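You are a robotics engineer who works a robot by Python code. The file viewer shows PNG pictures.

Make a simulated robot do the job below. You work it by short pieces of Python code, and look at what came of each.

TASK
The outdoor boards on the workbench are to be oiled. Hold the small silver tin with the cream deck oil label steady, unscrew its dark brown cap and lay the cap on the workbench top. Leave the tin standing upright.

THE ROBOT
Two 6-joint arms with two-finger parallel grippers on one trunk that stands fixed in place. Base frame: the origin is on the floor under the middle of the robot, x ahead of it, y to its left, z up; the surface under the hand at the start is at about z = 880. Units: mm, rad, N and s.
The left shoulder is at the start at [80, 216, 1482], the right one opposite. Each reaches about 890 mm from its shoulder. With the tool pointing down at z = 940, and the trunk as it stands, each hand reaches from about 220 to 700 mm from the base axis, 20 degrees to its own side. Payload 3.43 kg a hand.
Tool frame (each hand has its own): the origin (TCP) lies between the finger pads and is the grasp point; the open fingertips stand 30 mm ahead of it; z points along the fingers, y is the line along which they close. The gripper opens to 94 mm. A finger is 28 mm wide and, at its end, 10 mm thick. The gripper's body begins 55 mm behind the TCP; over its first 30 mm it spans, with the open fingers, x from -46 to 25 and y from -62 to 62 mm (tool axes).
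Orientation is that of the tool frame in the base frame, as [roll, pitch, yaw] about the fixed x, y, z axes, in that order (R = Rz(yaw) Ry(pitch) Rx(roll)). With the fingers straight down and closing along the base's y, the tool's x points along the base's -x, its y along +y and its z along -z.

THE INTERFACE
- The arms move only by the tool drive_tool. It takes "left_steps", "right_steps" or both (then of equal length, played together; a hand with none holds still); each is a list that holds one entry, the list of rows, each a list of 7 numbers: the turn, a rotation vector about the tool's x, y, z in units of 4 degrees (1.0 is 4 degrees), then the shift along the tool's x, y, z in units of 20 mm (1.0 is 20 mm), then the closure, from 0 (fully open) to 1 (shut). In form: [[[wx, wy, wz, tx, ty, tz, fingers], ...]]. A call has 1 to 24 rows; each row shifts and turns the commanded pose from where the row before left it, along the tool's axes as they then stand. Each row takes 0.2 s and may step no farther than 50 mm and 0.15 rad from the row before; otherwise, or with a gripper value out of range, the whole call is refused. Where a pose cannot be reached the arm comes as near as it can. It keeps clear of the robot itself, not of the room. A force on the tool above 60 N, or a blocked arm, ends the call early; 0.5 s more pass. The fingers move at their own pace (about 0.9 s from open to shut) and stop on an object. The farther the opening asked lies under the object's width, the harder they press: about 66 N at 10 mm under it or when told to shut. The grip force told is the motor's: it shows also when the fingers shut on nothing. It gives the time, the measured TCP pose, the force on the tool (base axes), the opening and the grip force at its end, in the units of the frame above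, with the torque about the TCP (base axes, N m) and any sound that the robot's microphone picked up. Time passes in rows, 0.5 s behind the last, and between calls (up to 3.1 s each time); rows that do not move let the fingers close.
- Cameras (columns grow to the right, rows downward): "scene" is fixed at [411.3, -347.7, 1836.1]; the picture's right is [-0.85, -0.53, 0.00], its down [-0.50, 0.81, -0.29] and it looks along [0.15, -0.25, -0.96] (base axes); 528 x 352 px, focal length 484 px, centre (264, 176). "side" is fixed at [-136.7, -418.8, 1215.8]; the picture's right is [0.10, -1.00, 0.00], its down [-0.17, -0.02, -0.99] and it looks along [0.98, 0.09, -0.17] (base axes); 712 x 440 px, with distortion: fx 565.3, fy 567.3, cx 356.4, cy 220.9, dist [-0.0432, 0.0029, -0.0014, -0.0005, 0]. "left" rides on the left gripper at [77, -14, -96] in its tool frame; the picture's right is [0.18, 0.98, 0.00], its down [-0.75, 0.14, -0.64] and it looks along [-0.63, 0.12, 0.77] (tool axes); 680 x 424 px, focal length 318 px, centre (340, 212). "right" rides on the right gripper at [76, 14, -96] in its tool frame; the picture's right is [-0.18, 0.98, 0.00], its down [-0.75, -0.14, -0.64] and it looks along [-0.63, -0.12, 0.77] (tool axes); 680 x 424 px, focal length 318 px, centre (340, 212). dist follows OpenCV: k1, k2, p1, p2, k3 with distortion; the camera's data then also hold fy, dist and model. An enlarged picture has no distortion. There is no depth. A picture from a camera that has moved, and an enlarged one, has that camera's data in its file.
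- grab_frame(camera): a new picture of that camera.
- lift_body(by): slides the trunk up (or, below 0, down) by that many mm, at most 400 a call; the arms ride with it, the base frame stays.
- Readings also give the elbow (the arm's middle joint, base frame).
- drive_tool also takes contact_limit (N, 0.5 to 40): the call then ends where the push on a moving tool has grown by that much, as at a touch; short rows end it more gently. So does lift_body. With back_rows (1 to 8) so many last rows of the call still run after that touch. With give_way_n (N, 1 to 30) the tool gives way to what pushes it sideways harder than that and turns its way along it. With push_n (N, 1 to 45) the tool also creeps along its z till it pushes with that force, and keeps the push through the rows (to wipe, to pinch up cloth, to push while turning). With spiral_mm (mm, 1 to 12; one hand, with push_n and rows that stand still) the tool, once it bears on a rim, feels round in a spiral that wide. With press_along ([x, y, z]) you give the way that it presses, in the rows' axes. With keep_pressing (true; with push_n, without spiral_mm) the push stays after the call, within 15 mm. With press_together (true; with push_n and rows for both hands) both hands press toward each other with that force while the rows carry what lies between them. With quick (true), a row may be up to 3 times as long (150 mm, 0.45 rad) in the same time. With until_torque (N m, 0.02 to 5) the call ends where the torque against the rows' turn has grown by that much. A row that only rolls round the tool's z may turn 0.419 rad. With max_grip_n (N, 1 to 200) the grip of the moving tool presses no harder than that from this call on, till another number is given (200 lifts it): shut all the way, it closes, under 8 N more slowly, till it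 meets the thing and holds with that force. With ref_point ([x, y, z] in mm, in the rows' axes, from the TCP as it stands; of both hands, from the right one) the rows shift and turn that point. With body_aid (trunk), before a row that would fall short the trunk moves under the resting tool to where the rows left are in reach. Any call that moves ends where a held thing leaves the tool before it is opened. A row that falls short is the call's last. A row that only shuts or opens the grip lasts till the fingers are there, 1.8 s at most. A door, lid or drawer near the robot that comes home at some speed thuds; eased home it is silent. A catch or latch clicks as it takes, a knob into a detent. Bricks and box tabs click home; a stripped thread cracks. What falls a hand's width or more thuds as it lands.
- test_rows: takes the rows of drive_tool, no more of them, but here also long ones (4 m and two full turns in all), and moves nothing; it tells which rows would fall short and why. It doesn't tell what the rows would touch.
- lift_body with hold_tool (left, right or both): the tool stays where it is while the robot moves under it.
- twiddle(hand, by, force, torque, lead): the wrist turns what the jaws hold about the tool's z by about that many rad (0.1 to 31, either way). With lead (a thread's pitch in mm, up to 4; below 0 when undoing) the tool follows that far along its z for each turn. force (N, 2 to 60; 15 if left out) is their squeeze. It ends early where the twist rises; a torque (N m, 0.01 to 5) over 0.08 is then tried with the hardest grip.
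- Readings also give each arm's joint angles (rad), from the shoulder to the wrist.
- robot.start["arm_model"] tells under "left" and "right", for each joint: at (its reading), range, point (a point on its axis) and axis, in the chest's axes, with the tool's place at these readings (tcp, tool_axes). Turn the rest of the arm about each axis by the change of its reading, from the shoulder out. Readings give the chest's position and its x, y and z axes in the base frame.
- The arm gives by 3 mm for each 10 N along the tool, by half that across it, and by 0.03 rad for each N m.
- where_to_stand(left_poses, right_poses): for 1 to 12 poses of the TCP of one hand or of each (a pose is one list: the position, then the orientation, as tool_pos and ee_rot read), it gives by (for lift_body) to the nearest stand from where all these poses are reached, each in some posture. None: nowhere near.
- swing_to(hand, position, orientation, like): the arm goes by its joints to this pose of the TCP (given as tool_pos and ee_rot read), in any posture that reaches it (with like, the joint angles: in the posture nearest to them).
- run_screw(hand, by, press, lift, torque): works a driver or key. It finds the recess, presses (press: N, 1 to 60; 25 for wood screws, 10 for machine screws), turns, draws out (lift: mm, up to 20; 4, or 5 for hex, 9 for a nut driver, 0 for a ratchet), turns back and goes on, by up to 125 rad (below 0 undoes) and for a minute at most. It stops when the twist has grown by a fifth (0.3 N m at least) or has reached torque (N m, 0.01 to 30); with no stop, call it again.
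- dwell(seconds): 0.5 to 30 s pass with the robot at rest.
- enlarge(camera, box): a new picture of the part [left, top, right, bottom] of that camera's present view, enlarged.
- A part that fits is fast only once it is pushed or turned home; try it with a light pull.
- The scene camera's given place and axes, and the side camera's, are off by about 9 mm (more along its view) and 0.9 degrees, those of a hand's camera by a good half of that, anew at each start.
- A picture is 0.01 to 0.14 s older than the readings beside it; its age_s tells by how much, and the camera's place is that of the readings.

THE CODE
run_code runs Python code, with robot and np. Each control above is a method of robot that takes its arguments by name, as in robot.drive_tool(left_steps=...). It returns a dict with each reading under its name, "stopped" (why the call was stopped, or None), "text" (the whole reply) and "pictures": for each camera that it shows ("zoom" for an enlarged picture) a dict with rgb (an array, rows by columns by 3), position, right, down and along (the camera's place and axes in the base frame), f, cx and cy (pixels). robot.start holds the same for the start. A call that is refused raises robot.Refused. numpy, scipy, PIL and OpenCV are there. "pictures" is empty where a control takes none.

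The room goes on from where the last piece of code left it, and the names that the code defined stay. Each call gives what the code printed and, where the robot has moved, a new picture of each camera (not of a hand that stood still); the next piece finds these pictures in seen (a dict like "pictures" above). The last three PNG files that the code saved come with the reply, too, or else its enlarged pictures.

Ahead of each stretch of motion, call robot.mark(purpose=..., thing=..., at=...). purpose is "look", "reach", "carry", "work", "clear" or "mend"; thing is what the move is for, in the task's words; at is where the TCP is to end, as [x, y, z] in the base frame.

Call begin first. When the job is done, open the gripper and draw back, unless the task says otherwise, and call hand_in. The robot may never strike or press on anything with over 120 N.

Request:
begin()

```text
The code runs in /workdir/runs/start0.
t: 0.0
left_tool_pos: [649.7, -30.4, 1162.1]
left_ee_rot: [3.141, -0.001, -3.139]
left_wrist_force: [0.3, 0.5, 0.0]
left_moment: [0.02, -0.01, 0.02]
left_width: 94.0
left_grasp_force: 0.1
left_joint angles: [-0.408, 0.915, 0.0, 1.016, 0.0, -1.93, 0.408]
left_elbow: [364.5, 93.1, 1290.8]
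right_tool_pos: [681.4, -214.4, 1162.1]
right_ee_rot: [3.14, 0.001, -3.141]
right_wrist_force: [-0.8, 0.1, -1.3]
right_moment: [0.02, 0.02, 0.03]
right_width: 94.1
right_grasp_force: 0.1
right_joint angles: [0.0, 0.852, 0.0, 1.14, 0.0, -1.993, 0.0]
right_elbow: [376.8, -219.2, 1270.4]
trunk travel left (down, up): [-813.0, 27.0]
chest position: [0.4, -1.0, 1482.3]
chest axes: [[1.0, 0.0, -0.0003], [0.0, 1.0, 0.0001], [0.0003, -0.0001, 1.0]]
at 0 s; pictures: scene, right, left, side
```

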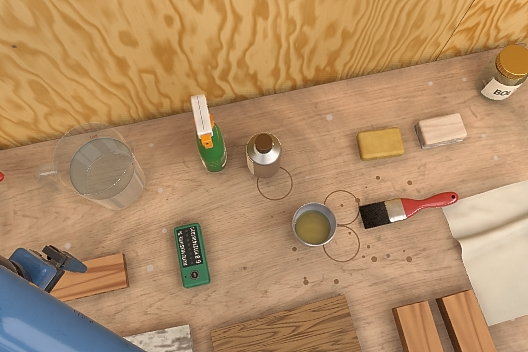

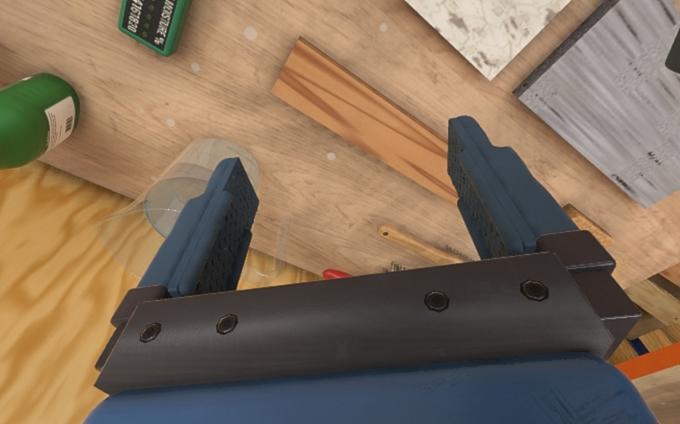

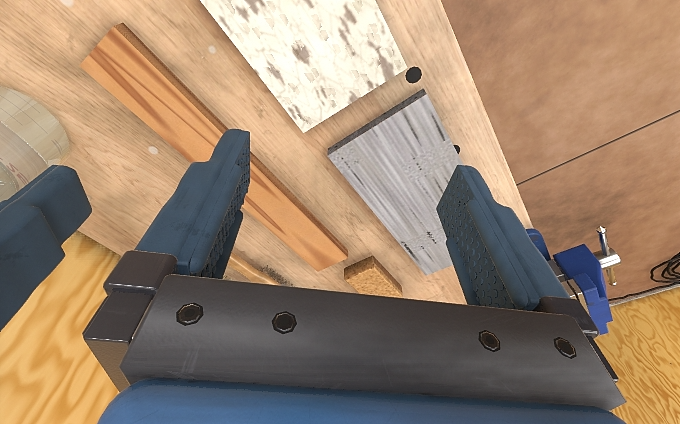

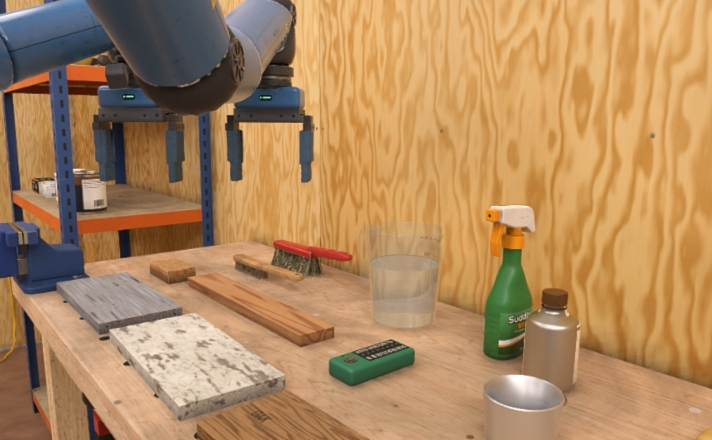

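```python
import json
S=robot.start
print(S.keys())
print(json.dumps(S['arm_model'],default=lambda o: np.array(o).tolist()))
for k,p in S['pictures'].items():
    print(k,{a:(np.round(b,4).tolist() if a not in('rgb','model') else None) for a,b in p.items()})
from PIL import Image
z1=robot.enlarge(camera='scene',box=[220,115,308,205])
z2=robot.enlarge(camera='side',box=[480,270,630,420])
for n,z in (('z1',z1),('z2',z2)):
    p=z['pictures']['zoom'];print({a:(np.round(b,4).tolist() if a not in('rgb','model') else np.shape(b)) for a,b in p.items()})
    Image.fromarray(p['rgb']).save(n+'.png')
```

```text
dict_keys(['stopped', 'text', 't', 'left_tool_pos', 'left_ee_rot', 'left_wrist_force', 'left_moment', 'left_width', 'left_grasp_force', 'left_joint angles', 'left_elbow', 'right_tool_pos', 'right_ee_rot', 'right_wrist_force', 'right_moment', 'right_width', 'right_grasp_force', 'right_joint angles', 'right_elbow', 'trunk travel left (down, up)', 'chest position', 'chest axes', 'pictures', 'arm_model'])
{"left": {"at": [-0.40753, 0.91455, 0.0, 1.01578, 0.00035, -1.93016, 0.40876], "range": [[-1.8675, 1.8675], [-1.15192, 2.16421], [0.0, 0.0], [0.03491, 2.56563], [-2.86234, 2.86234], [-2.00713, 2.00713], [-3.00197, 3.00197]], "point": [[79.5, 215.7, 102.1], [79.5, 215.7, 0.2], [158.6, 181.6, -66.1], [363.9, 92.9, -191.5], [463.2, 50.1, -190.4], [648.8, -30.0, -114.3], [648.8, -30.1, -184.3]], "axis": [[-0.0003, 0.0001, 1.0], [-0.3964, -0.9181, -0.0001], [0.0, 0.0, 0.0], [-0.3964, -0.9181, -0.0001], [-0.8593, 0.371, -0.3522], [-0.3965, -0.918, 0.0003], [-0.0003, 0.0005, 1.0]], "slides": [false, false, false, false, false, false, false], "tcp": [648.8, -30.1, -319.3], "tool_axes": [[-1.0, -0.0011, -0.0003], [-0.0011, 1.0, -0.0005], [0.0003, -0.0005, -1.0]]}, "right": {"at": [-0.00017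, 0.85207, 0.0, 1.14057, -0.00035, -1.99264, -0.00035], "range": [[-1.8675, 1.8675], [-1.15192, 2.16421], [0.0, 0.0], [0.03491, 2.56563], [-2.86234, 2.86234], [-2.00713, 2.00713], [-3.00197, 3.00197]], "point": [[79.5, -215.5, 102.1], [79.5, -215.5, 0.2], [161.4, -215.5, -71.3], [376.7, -215.5, -210.4], [484.6, -215.5, -202.6], [681.6, -215.5, -114.1], [681.6, -215.5, -184.1]], "axis": [[0.0003, -0.0001, -1.0], [0.0001, -1.0, 0.0001], [0.0, 0.0, 0.0], [0.0001, -1.0, 0.0001], [0.9122, 0.0001, 0.4097], [0.0, -1.0, 0.0003], [0.0004, -0.0003, -1.0]], "slides": [false, false, false, false, false, false, false], "tcp": [681.6, -215.6, -319.1], "tool_axes": [[-1.0, -0.0003, -0.0004], [-0.0003, 1.0, -0.0003], [0.0004, -0.0003, -1.0]]}}
scene {'position': [411.3, -347.7, 1836.1], 'right': [-0.8499, -0.527, 0.0], 'down': [-0.5036, 0.8123, -0.2941], 'along': [0.155, -0.25, -0.9558], 'f': 483.6, 'cx': 264.0, 'cy': 176.0, 'age_s': 0.072, 'rgb': None}
right {'position': [606.3, -200.1, 1259.4], 'right': [0.1831, 0.9831, -0.0011], 'down': [0.7545, -0.1398, 0.6412], 'along': [0.6301, -0.1182, -0.7674], 'f': 317.6, 'cx': 340.0, 'cy': 212.0, 'age_s': 0.026, 'rgb': None}
left {'position': [572.7, -44.6, 1256.5], 'right': [-0.1849, 0.9828, 0.0013], 'down': [0.7539, 0.141, 0.6418], 'along': [0.6305, 0.1196, -0.7669], 'f': 317.6, 'cx': 340.0, 'cy': 212.0, 'age_s': 0.046, 'rgb': None}
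side {'position': [-136.7, -418.8, 1215.8], 'right': [0.0957, -0.9954, 0.0], 'down': [-0.1657, -0.0159, -0.986], 'along': [0.9815, 0.0944, -0.1665], 'f': 565.3, 'cx': 356.4, 'cy': 220.9, 'fy': 567.3, 'dist': [-0.0432, 0.0029, -0.0014, -0.0005, 0.0], 'model': None, 'age_s': 0.038, 'rgb': None}
{'position': [411.3, -347.7, 1836.1], 'right': [-0.8499, -0.527, 0.0], 'down': [-0.5036, 0.8123, -0.2941], 'along': [0.155, -0.25, -0.9558], 'f': 1891.2, 'cx': 264.0, 'cy': 238.6, 'age_s': 0.072, 'rgb': (352, 528, 3)}
{'position': [-136.7, -418.8, 1215.8], 'right': [0.0957, -0.9954, 0.0], 'down': [-0.1657, -0.0159, -0.986], 'along': [0.9815, 0.0944, -0.1665], 'f': 1635.3, 'cx': -226.1, 'cy': -142.3, 'age_s': 0.038, 'rgb': (443, 712, 3)}
at 0 s; pictures: z1.png, z2.png
```

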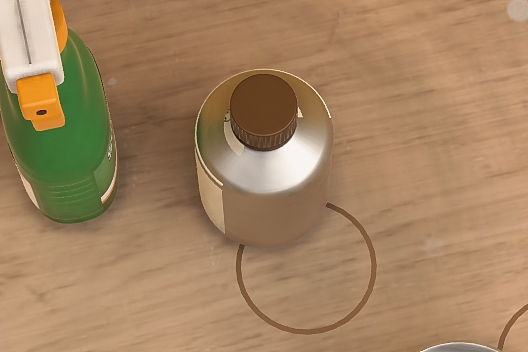

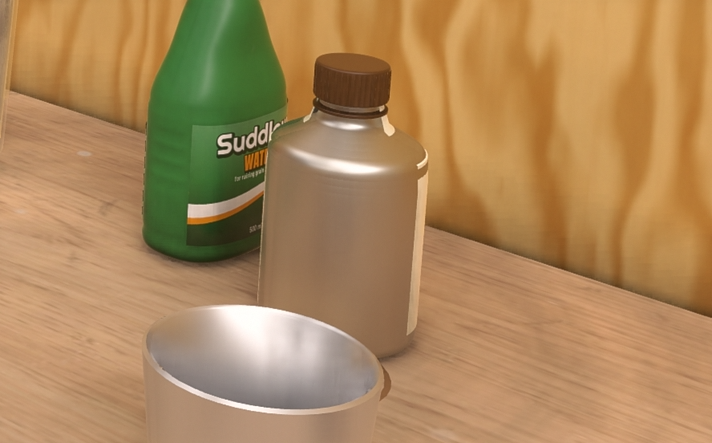

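```python
import cv2
def ray(p,u,v):
    if 'dist' in p and p['dist'] is not None:
        K=np.array([[p['f'],0,p['cx']],[0,p['fy'],p['cy']],[0,0,1]])
        x,y=cv2.undistortPoints(np.array([[[u,v]]],float),K,np.array(p['dist']))[0,0]
    else:
        x=(u-p['cx'])/p['f'];y=(v-p['cy'])/p['f']
    d=np.array(p['along'])+x*np.array(p['right'])+y*np.array(p['down'])
    return np.array(p['position'],float),d/np.linalg.norm(d)
def onz(p,u,v,z):
    o,d=ray(p,u,v);return o+d*(z-o[2])/d[2]
def tri(*rays):
    A=np.zeros((3,3));b=np.zeros(3)
    for o,d in rays:
        M=np.eye(3)-np.outer(d,d);A+=M;b+=M@o
    X=np.linalg.solve(A,b)
    return X,[np.linalg.norm(np.cross(X-o,d)) for o,d in rays]
def proj(p,X):
    d=np.array(X,float)-np.array(p['position']);z=d@p['along']
    x=d@p['right']/z;y=d@p['down']/z
    if 'dist' in p and p['dist'] is not None:
        k1,k2,p1,p2,k3=p['dist'];r2=x*x+y*y;c=1+k1*r2+k2*r2*r2
        x,y=x*c+2*p1*x*y+p2*(r2+2*x*x),y*c+p1*(r2+2*y*y)+2*p2*x*y
    return np.array([p['cx']+p['f']*x,p['cy']+p.get('fy',p['f'])*y])
np.set_printoptions(precision=3,suppress=True,linewidth=150)
Z1=z1['pictures']['zoom'];Z2=z2['pictures']['zoom']
sc=S['pictures']['scene'];sd=S['pictures']['side']
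print('cap top',tri(ray(Z1,263.5,104.5),ray(Z2,353,63)))
print('cup rim',tri(ray(sc,314.5,224),ray(sd,524,392)))
print('spray nozzle',tri(ray(sc,207,141),ray(sd,488,214)))
print('wood plank corner',tri(ray(sc,122,253),ray(sd,333,327)),tri(ray(sc,127,284),ray(sd,303,335)))
R_=S['pictures']['right'];L_=S['pictures']['left']
print('plank corner via hands',tri(ray(R_,272,91),ray(L_,80,63)),tri(ray(R_,299,39),ray(L_,113,25)))
print('white board corner',tri(ray(R_,491,80),ray(L_,304,131)),tri(ray(sc,189,324),ray(sd,192,314)))
for n,(u,v) in dict(spray=(214,160),cup=(314,228),meter=(192,255),jug=(112,180),wall1=(0,175),wall2=(528,43),brush=(380,214),soap=(380,143),b1=(210,330),b2=(345,295)).items():
    print(n,onz(sc,u,v,880))
Image.fromarray(sc['rgb']).resize((1584,1056),Image.LANCZOS).save('sc.png')
Image.fromarray(sd['rgb']).resize((1424,880),Image.LANCZOS).save('sd.png')
```

```text
cap top (array([ 581.189, -613.151, 1007.801]), [np.float64(6.685997070548657), np.float64(6.68599707054871)])
cup rim (array([ 426.56 , -546.086,  942.665]), [np.float64(5.05988209059909), np.float64(5.059882090599111)])
spray nozzle (array([ 641.88 , -533.789, 1097.956]), [np.float64(8.506508571169666), np.float64(8.50650857116962)])
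wood plank corner (array([ 712.611, -307.907,  901.059]), [np.float64(8.097922826247125), np.float64(8.097922826247087)]) (array([ 668.944, -266.945,  902.617]), [np.float64(7.114101901627599), np.float64(7.114101901627601)])
plank corner via hands (array([ 716.974, -299.507,  893.776]), [np.float64(0.9667291457094137), np.float64(0.9667291457092654)]) (array([ 671.66 , -254.896,  895.076]), [np.float64(1.5954184212296145), np.float64(1.595418421229788)])
white board corner (array([750.246, -55.672, 893.835]), [np.float64(1.2659702100165138), np.float64(1.2659702100163293)]) (array([ 494.447, -225.458,  998.234]), [np.float64(62.3300565102946), np.float64(62.330056510294646)])
spray [ 673.586 -572.446  880.   ]
cup [ 423.866 -557.955  880.   ]
meter [ 601.091 -384.695  880.   ]
jug [ 828.336 -425.167  880.   ]
wall1 [1031.896 -311.653  880.   ]
wall2 [  225.018 -1179.413   880.   ]
brush [ 324.926 -652.998  880.   ]
soap [ 396.486 -788.94   880.   ]
b1 [ 492.869 -286.187  880.   ]
b2 [ 307.825 -476.386  880.   ]
at 0 s; pictures: sc.png, sd.png
```

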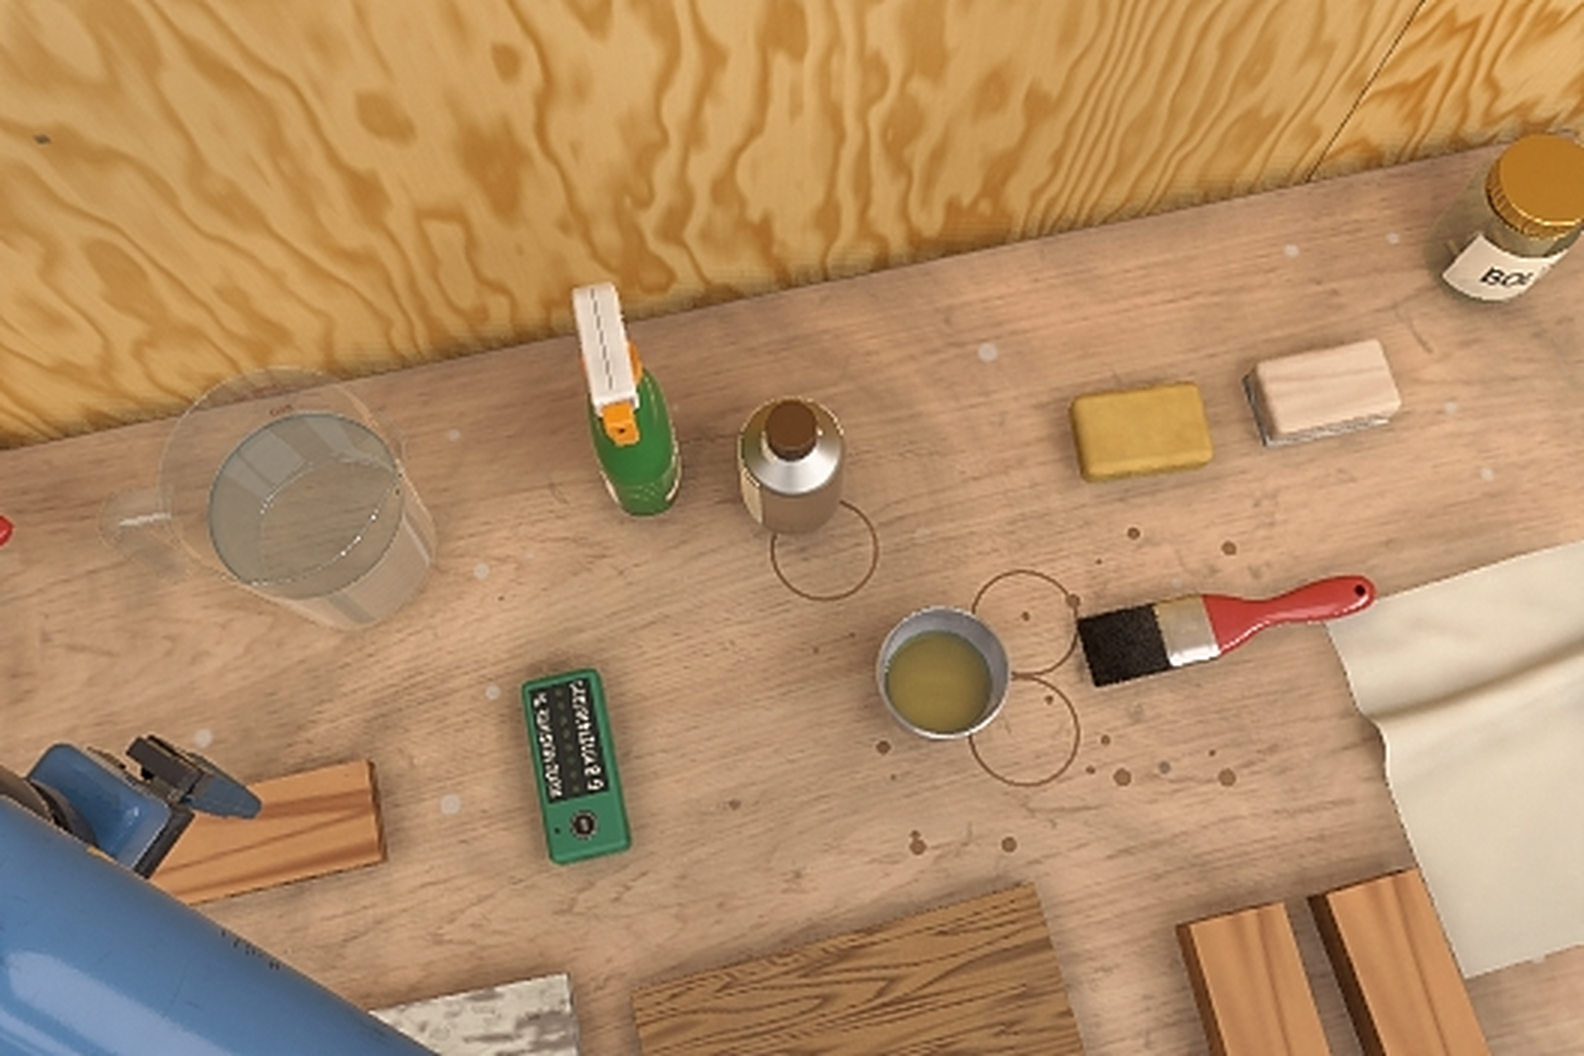

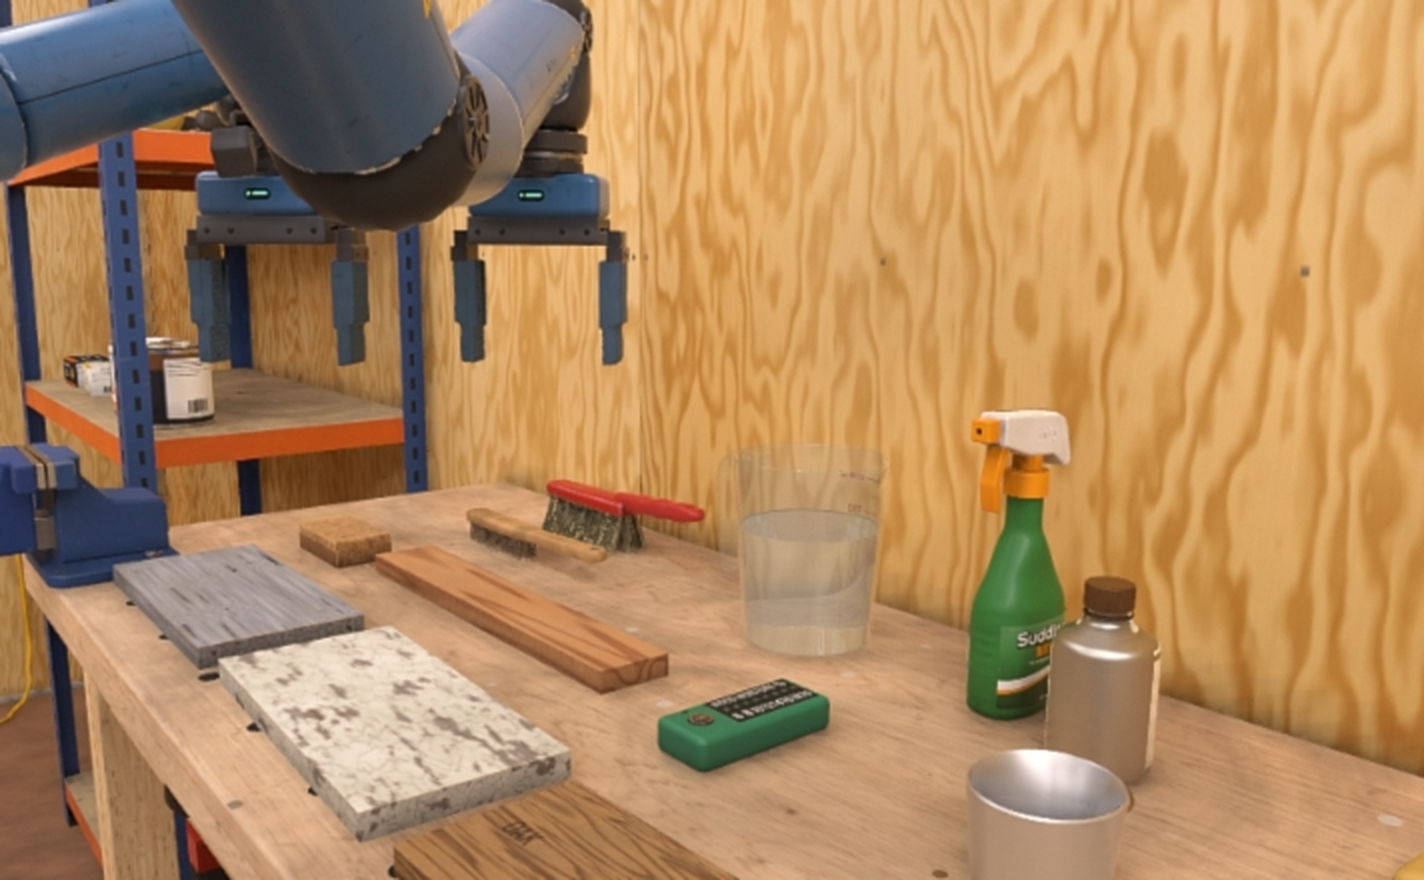

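```python
def projN(p,X):
    d=X-np.array(p['position']);z=d@np.array(p['along'])
    x=d@np.array(p['right'])/z;y=d@np.array(p['down'])/z
    if p.get('dist') is not None:
        k1,k2,p1,p2,k3=p['dist'];r2=x*x+y*y;c=1+k1*r2+k2*r2*r2
        x,y=x*c+2*p1*x*y+p2*(r2+2*x*x),y*c+p1*(r2+2*y*y)+2*p2*x*y
    return p['cx']+p['f']*x,p['cy']+p.get('fy',p['f'])*y,z
def ortho(p,z=880):
    xs=np.arange(1000,200,-1.);ys=np.arange(200,-800,-1.)
    X=np.stack([*np.meshgrid(xs,ys,indexing='ij'),np.full((800,1000),z)],-1)
    u,v,w=projN(p,X)
    im=cv2.remap(p['rgb'],u.astype('f4'),v.astype('f4'),cv2.INTER_LINEAR);im[w<0]=0
    for x in range(300,1000,100):
        cv2.line(im,(0,1000-x),(1000,1000-x),(255,255,255),1);cv2.putText(im,str(x),(0,1000-x),0,.5,(0,255,255),1)
    for y in range(-700,200,100):
        cv2.line(im,(200-y,0),(200-y,800),(255,255,255),1);cv2.putText(im,str(y),(200-y,790),0,.5,(0,255,255),1)
    cv2.circle(im,(200-216,1000-80),675,(255,0,0),2);cv2.circle(im,(200-216,1000-80),850,(255,0,255),1);cv2.circle(im,(200+216,1000-80),675,(0,0,255),2)
    return im
Image.fromarray(ortho(sc)).save('o1.png');Image.fromarray(ortho(R_)).save('o2.png');Image.fromarray(ortho(L_)).save('o3.png')
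```

```text
at 0 s; pictures: o1.png, o2.png, o3.png
```

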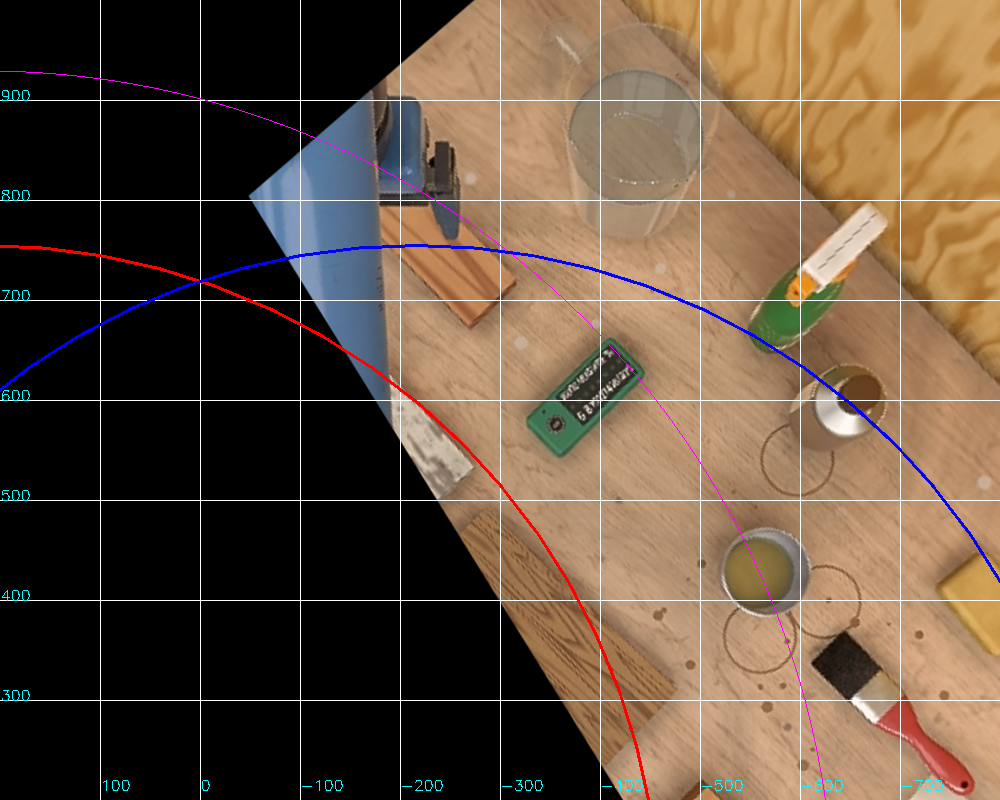

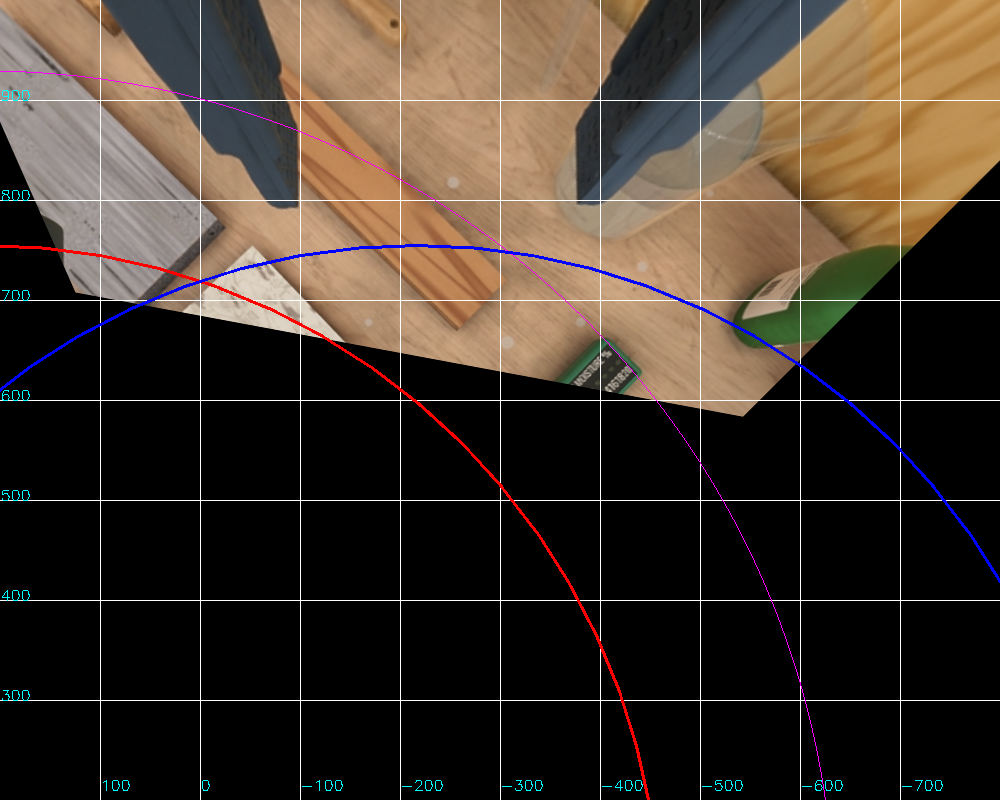

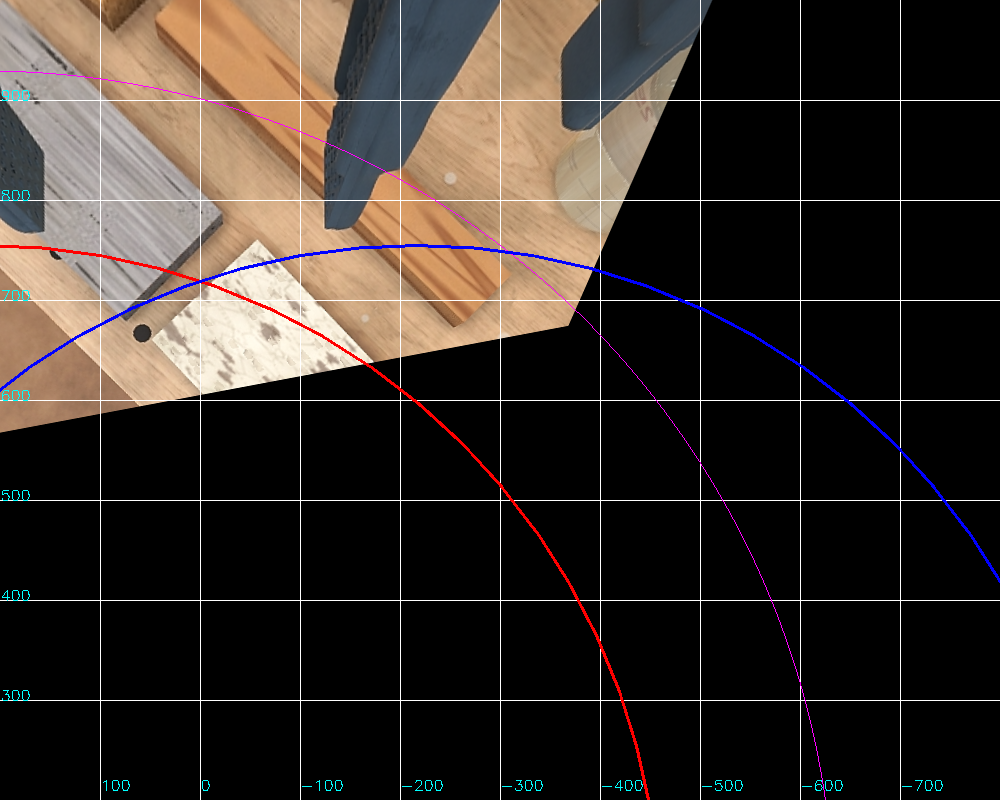

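```python
from scipy.spatial.transform import Rotation as Rot
from scipy.optimize import least_squares
AM=S['arm_model']
def fk(side,q,ch=1482.3,pts=False):
    m=AM[side];R=np.eye(3);t=np.zeros(3);P=[]
    for i in range(7):
        a=np.array(m['axis'][i]);p=np.array(m['point'][i]);P.append(R@p+t)
        if i==2: continue
        Ri=Rot.from_rotvec(a/np.linalg.norm(a)*(q[i]-m['at'][i])).as_matrix()
        t=R@(p-Ri@p)+t;R=R@Ri
    off=np.array([0,0,ch-1])
    T=R@np.array(m['tcp'])+t+off;RR=R@np.array(m['tool_axes']).T
    return (T,RR,np.array(P)+off) if pts else (T,RR)
IDX=[0,1,3,4,5,6]
def ik(side,p,R,q0,ch=1482.3):
    rg=np.array(AM[side]['range'])[IDX].copy();rg[2,0]=0.22
    def f(x):
        q=np.zeros(7);q[IDX]=x;T,RR=fk(side,q,ch)
        return np.r_[T-p,200*Rot.from_matrix(RR@R.T).as_rotvec()]
    r=least_squares(f,np.clip(np.array(q0,float)[IDX],rg[:,0]+1e-4,rg[:,1]-1e-4),bounds=(rg[:,0],rg[:,1]))
    q=np.zeros(7);q[IDX]=r.x;return q,np.linalg.norm(r.fun)
def Rside(psi,th):
    psi,th=np.radians([psi,th]);z=np.array([np.cos(psi)*np.cos(th),np.sin(psi)*np.cos(th),-np.sin(th)])
    x=np.array([np.cos(psi)*np.sin(th),np.sin(psi)*np.sin(th),np.cos(th)]);return np.c_[x,np.cross(z,x),z]
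for psi in(-55,-60,-65):
  for th in (12,15):
    for q0 in ([.5,1,0,.8,1.5,.6,1.5],[.5,1,0,.8,-1.5,.6,-1.5],[.5,1,0,.8,1.5,-.6,1.5],[.5,1,0,.8,-1.5,-.6,-1.5]):
        R=Rside(psi,th);q,e=ik('right',np.array([585,-605,930])-5*R[:,2],R,q0)
        if e<8: print(psi,th,q,round(e,1))
z3=robot.enlarge(camera='side',box=[80,40,330,200]);Image.fromarray(z3['pictures']['zoom']['rgb']).resize((1424,886),Image.LANCZOS).save('z3.png')
z4=robot.enlarge(camera='scene',box=[170,90,350,260]);Image.fromarray(z4['pictures']['zoom']['rgb']).resize((1056,704),Image.LANCZOS).save('z4.png')
```

```text
-55 12 [0.519 0.476 0.    0.523 0.942 0.542 2.372] 0.0
-55 12 [ 0.519  0.477  0.     0.522 -2.2   -0.543 -0.769] 0.0
-55 12 [0.519 0.476 0.    0.523 0.942 0.542 2.372] 0.0
-55 12 [ 0.519  0.477  0.     0.522 -2.2   -0.543 -0.769] 0.0
-55 15 [0.521 0.44  0.    0.629 1.13  0.471 2.178] 0.0
-55 15 [ 0.521  0.44   0.     0.629 -2.012 -0.471 -0.963] 0.0
-55 15 [0.521 0.44  0.    0.629 1.13  0.471 2.178] 0.0
-55 15 [ 0.521  0.44   0.     0.629 -2.012 -0.471 -0.963] 0.0
-60 12 [0.484 0.554 0.    0.377 1.012 0.664 2.372] 0.0
-60 12 [ 0.484  0.554  0.     0.376 -2.13  -0.664 -0.768] 0.0
-60 12 [0.484 0.554 0.    0.377 1.012 0.664 2.372] 0.0
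-60 12 [ 0.484  0.554  0.     0.376 -2.13  -0.664 -0.768] 0.0
-60 15 [0.487 0.492 0.    0.537 1.199 0.583 2.168] 0.0
-60 15 [ 0.487  0.493  0.     0.536 -1.943 -0.584 -0.973] 0.0
-60 15 [0.487 0.492 0.    0.537 1.199 0.583 2.168] 0.0
-60 15 [ 0.487  0.493  0.     0.536 -1.943 -0.584 -0.973] 0.0
-65 12 [0.455 0.64  0.    0.22  1.069 0.766 2.394] 3.9
-65 12 [ 0.455  0.64   0.     0.22  -2.072 -0.766 -0.748] 3.9
-65 12 [0.455 0.64  0.    0.22  1.069 0.766 2.394] 3.9
-65 12 [ 0.455  0.64   0.     0.22  -2.072 -0.766 -0.748] 3.9
-65 15 [0.456 0.588 0.    0.356 1.207 0.706 2.241] 0.0
-65 15 [ 0.456  0.588  0.     0.355 -1.936 -0.707 -0.899] 0.0
-65 15 [0.456 0.588 0.    0.356 1.207 0.706 2.241] 0.0
-65 15 [ 0.456  0.588  0.     0.355 -1.936 -0.707 -0.899] 0.0
at 0 s; pictures: z3.png, z4.png
```

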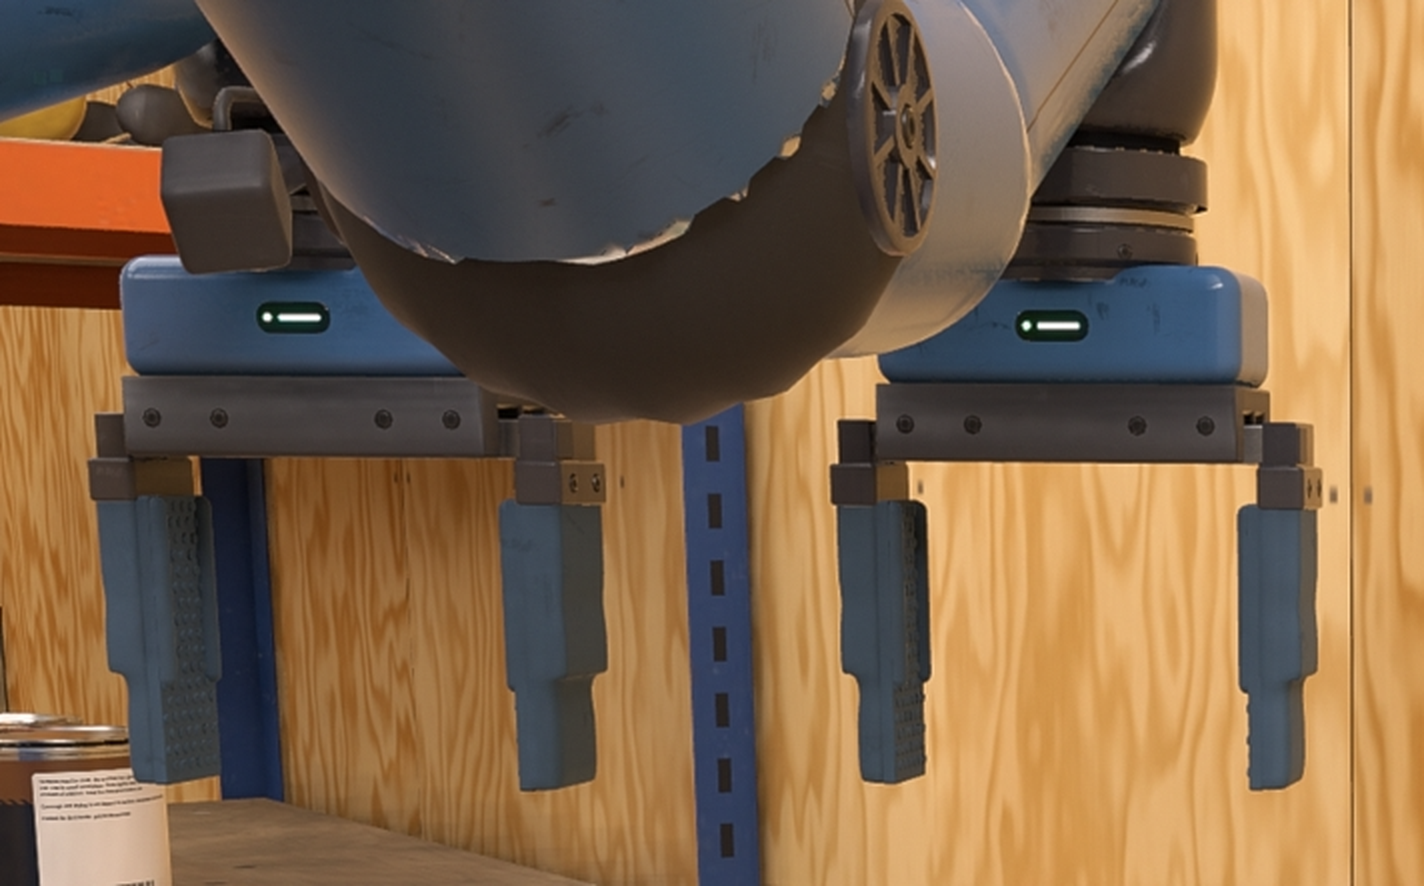

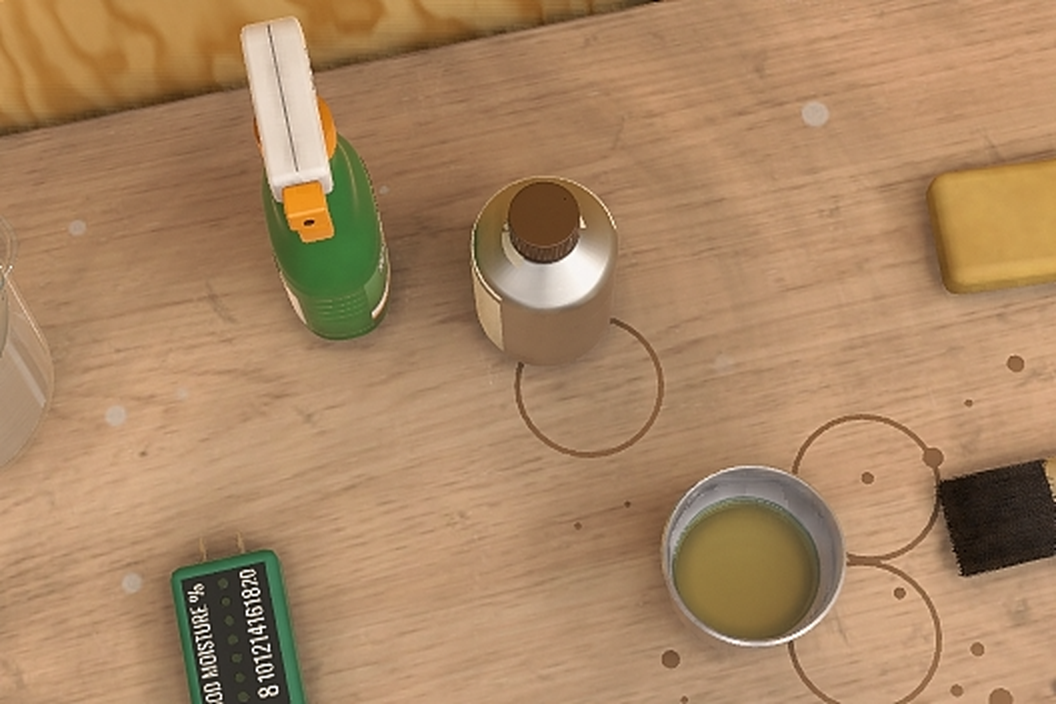

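```python
def s3(u,v): return ((u+.5)/3,(v+.5)/3)
def s2(u,v): return ((u+.5)/2,(v+.5)/2)
obs={ # name: list of (camname, pic, uv)
'A':[('sc',sc,s3(204,737)),('R',R_,(331.5,156.5)),('L',L_,(153.5,150.5)),('sd',sd,s2(633,630))],
'B':[('sc',sc,s3(450,804)),('R',R_,(251,34)),('sd',sd,s2(664,704))],
'C':[('sc',sc,s3(492,692)),('R',R_,(196,67))],
'D':[('sc',sc,s3(481,571)),('R',R_,(171,123)),('sd',sd,s2(848,674))],
'E':[('R',R_,(383.5,28)),('L',L_,(211.5,49.5))],
'F':[('sc',sc,s3(988,352)),('sd',sd,s2(1389,820))],
'cap':[('sc',Z1,(264,105)),('sd',Z2,(353.5,63.5))],
'cup':[('sc',sc,s3(943,672)),('sd',sd,s2(1048,785))],
'noz':[('sc',sc,s3(622,430)),('sd',sd,s2(979,431))],
'p1':[('sc',sc,s3(367,759)),('sd',sd,s2(667,653)),('R',R_,(272,91)),('L',L_,(80,63))],
'p2':[('sc',sc,s3(380,860)),('sd',sd,s2(602,672)),('R',R_,(299,39)),('L',L_,(113,25))],
'w1':[('sd',sd,s2(391,626)),('R',R_,(491,80)),('L',L_,(304,132))],
'w2':[('sd',sd,s2(570,750)),('sc',sc,s3(567,973))],
}
flat=set('ABCDEF')
def corr(p,d):
    M=np.c_[p['right'],p['down'],p['along']];M2=M@Rot.from_rotvec(d[3:]).as_matrix()
    q=dict(p);q['position']=np.array(p['position'])+M@d[:3];q['right'],q['down'],q['along']=M2.T;return q
cams=['sc','sd','R','L']
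def BA(obs,flat,fixed={}):
    names=list(obs)
    X0=[fixed[n] if n in fixed else tri(*[ray(p,*uv) for c,p,uv in obs[n]])[0] for n in names]
    def f(x):
        D=x[:24].reshape(4,6);zb=x[24];X=x[25:].reshape(-1,3);r=[]
        for i,c in enumerate(cams):
            s=1 if i<2 else .55
            r+=list(D[i]/(s*np.array([5,5,8,.009,.009,.009])))
        r.append((zb-880)/4)
        for n,Xn in zip(names,X):
            for c,p,uv in obs[n]:
                r+=list((proj(corr(p,D[cams.index(c)]),Xn)-uv)/(p['f']/(700 if c in('sc','sd') else 450)))
            if n in flat:r.append((Xn[2]-zb)/.3)
            if n in fixed:r+=list((Xn-fixed[n])/1.)
        return np.array(r)
    s=least_squares(f,np.r_[np.zeros(24),880,np.ravel(X0)],x_scale='jac')
    D=dict(zip(cams,s.x[:24].reshape(4,6)));X=dict(zip(names,s.x[25:].reshape(-1,3)))
    print('cost',2*s.cost,len(s.fun)-len(s.x),'bench',s.x[24])
    return D,X
D,X=BA(obs,flat)
for k in D:print(k,D[k])
for k in X:print(k,X[k])
z5=robot.enlarge(camera='right',box=[120,100,600,330]);Image.fromarray(z5['pictures']['zoom']['rgb']).resize((1360,848),Image.LANCZOS).save('z5.png')
z6=robot.enlarge(camera='side',box=[215,110,325,190]);Image.fromarray(z6['pictures']['zoom']['rgb']).resize((1424,886),Image.LANCZOS).save('z6.png')
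```

```text
cost 16.114185613154778 37 bench 878.2435846074736
sc [-2.63   2.093 -0.277 -0.006 -0.01  -0.013]
sd [-0.065 -0.286 -1.327 -0.002 -0.002 -0.006]
R [ 0.14   1.11  -1.16  -0.002 -0.002  0.004]
L [-0.821 -0.852 -1.209  0.001 -0.002 -0.   ]
A [ 822.667 -252.937  878.212]
B [ 659.659 -306.364  878.271]
C [ 679.74  -380.6    878.247]
D [ 736.107 -444.031  878.236]
E [ 681.124 -167.29   878.256]
F [ 525.688 -770.017  878.229]
cap [ 587.424 -607.849 1004.688]
cup [ 431.929 -542.34   938.149]
noz [ 645.184 -527.25  1093.313]
p1 [ 715.778 -299.691  897.187]
p2 [ 670.825 -255.18   897.475]
w1 [749.618 -57.224 898.18 ]
w2 [ 531.347 -262.413  898.166]
at 0 s; pictures: z5.png, z6.png
```

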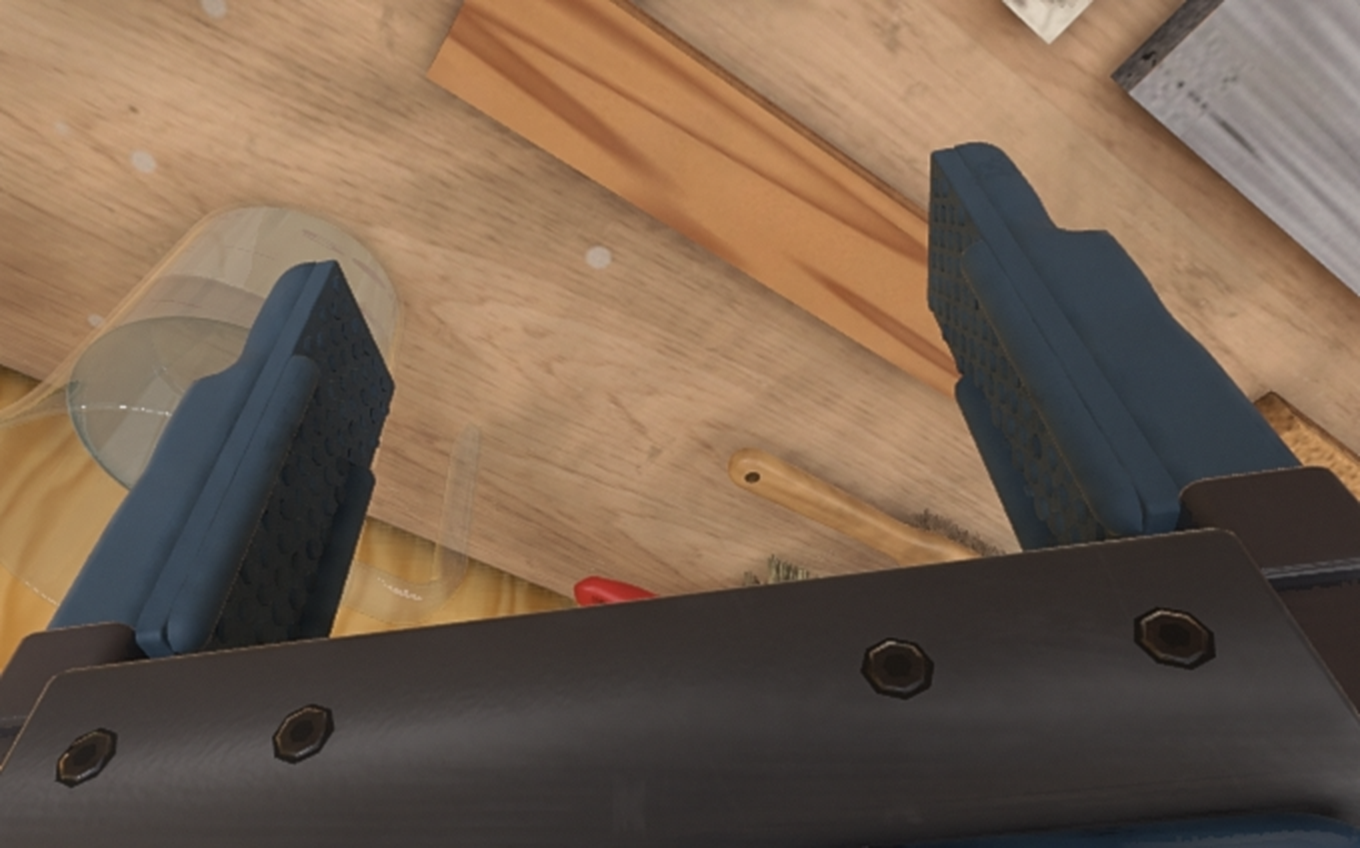

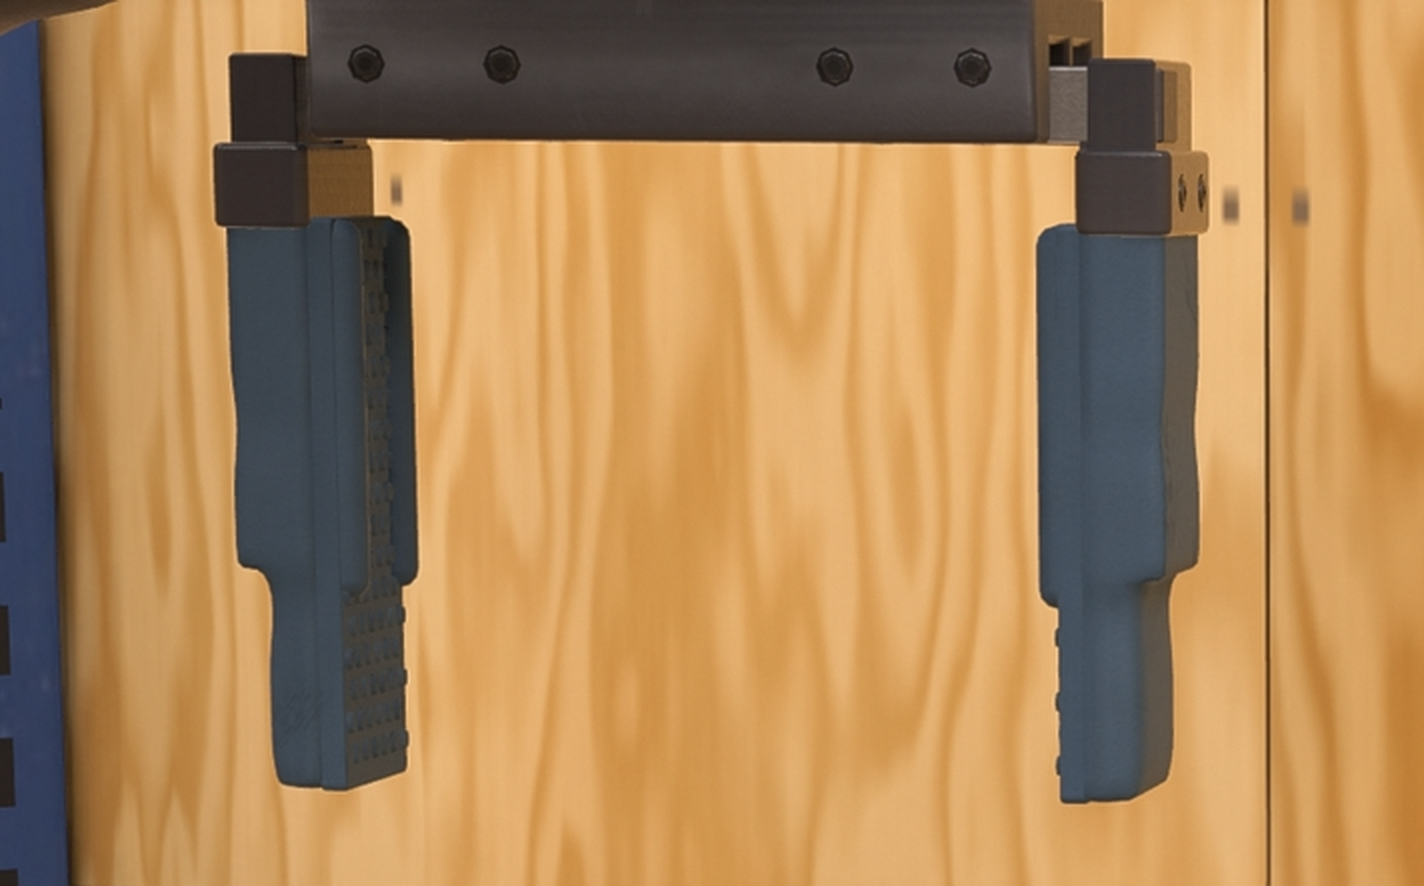

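```python
Z4=corr(z4['pictures']['zoom'],D['sc']);Z1c=corr(Z1,D['sc']);Z2c=corr(Z2,D['sd']);scc=corr(sc,D['sc']);sdc=corr(sd,D['sd'])
def circ(c,r,z,n=60):
    a=np.linspace(0,2*np.pi,n);return np.c_[c[0]+r*np.cos(a),c[1]+r*np.sin(a),np.full(n,z)]
def draw(p,curves,k=2,col=(0,255,255)):
    im=cv2.resize(p['rgb'],None,fx=k,fy=k,interpolation=cv2.INTER_CUBIC)
    for C in curves:
        u,v,w=projN(p,np.array(C,float));cv2.polylines(im,[np.round((np.c_[u,v]*k-.5)*16).astype(np.int32)],False,col,1,cv2.LINE_AA,4)
    return im
tin=np.array([587.4,-607.8]);cup=np.array([432,-542.3])
tc=[circ(tin,16,1004.7),circ(tin,16,988),circ(tin,33.5,960),circ(tin,33.5,880),circ(cup,40,938)]
print('spray side', [onz(Z4,u/2,v/2,930) for u,v in [(390,255),(385,285),(365,305),(340,310),(380,195),(365,160)]])
def hand2d(c,psi,z=930):
    d=np.array([np.cos(np.radians(psi)),np.sin(np.radians(psi))]);n=np.array([-d[1],d[0]])
    P=[(30,47),(30,57),(4,57),(4,62),(-65,64),(-65,51),(-112,51),(-112,40),(-250,40)]
    P=[(-55,47)]+P+[(a,-b) for a,b in P[::-1]]+[(-55,-47),(-55,47)]
    return [np.r_[c+a*d+b*n,z] for a,b in P]
Image.fromarray(draw(Z4,tc+[hand2d(tin,-56)])).save('a.png');Image.fromarray(draw(Z2c,tc)).save('b.png');Image.fromarray(draw(Z1c,tc)).save('c.png')
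```

```text
spray side [array([ 654.523, -574.404,  930.   ]), array([ 648.037, -560.505,  930.   ]), array([ 650.439, -547.029,  930.   ]), array([ 659.064, -538.54 ,  930.   ]), array([ 675.845, -597.37 ,  930.   ]), array([ 692.232, -608.559,  930.   ])]
at 0 s; pictures: a.png, b.png, c.png
```

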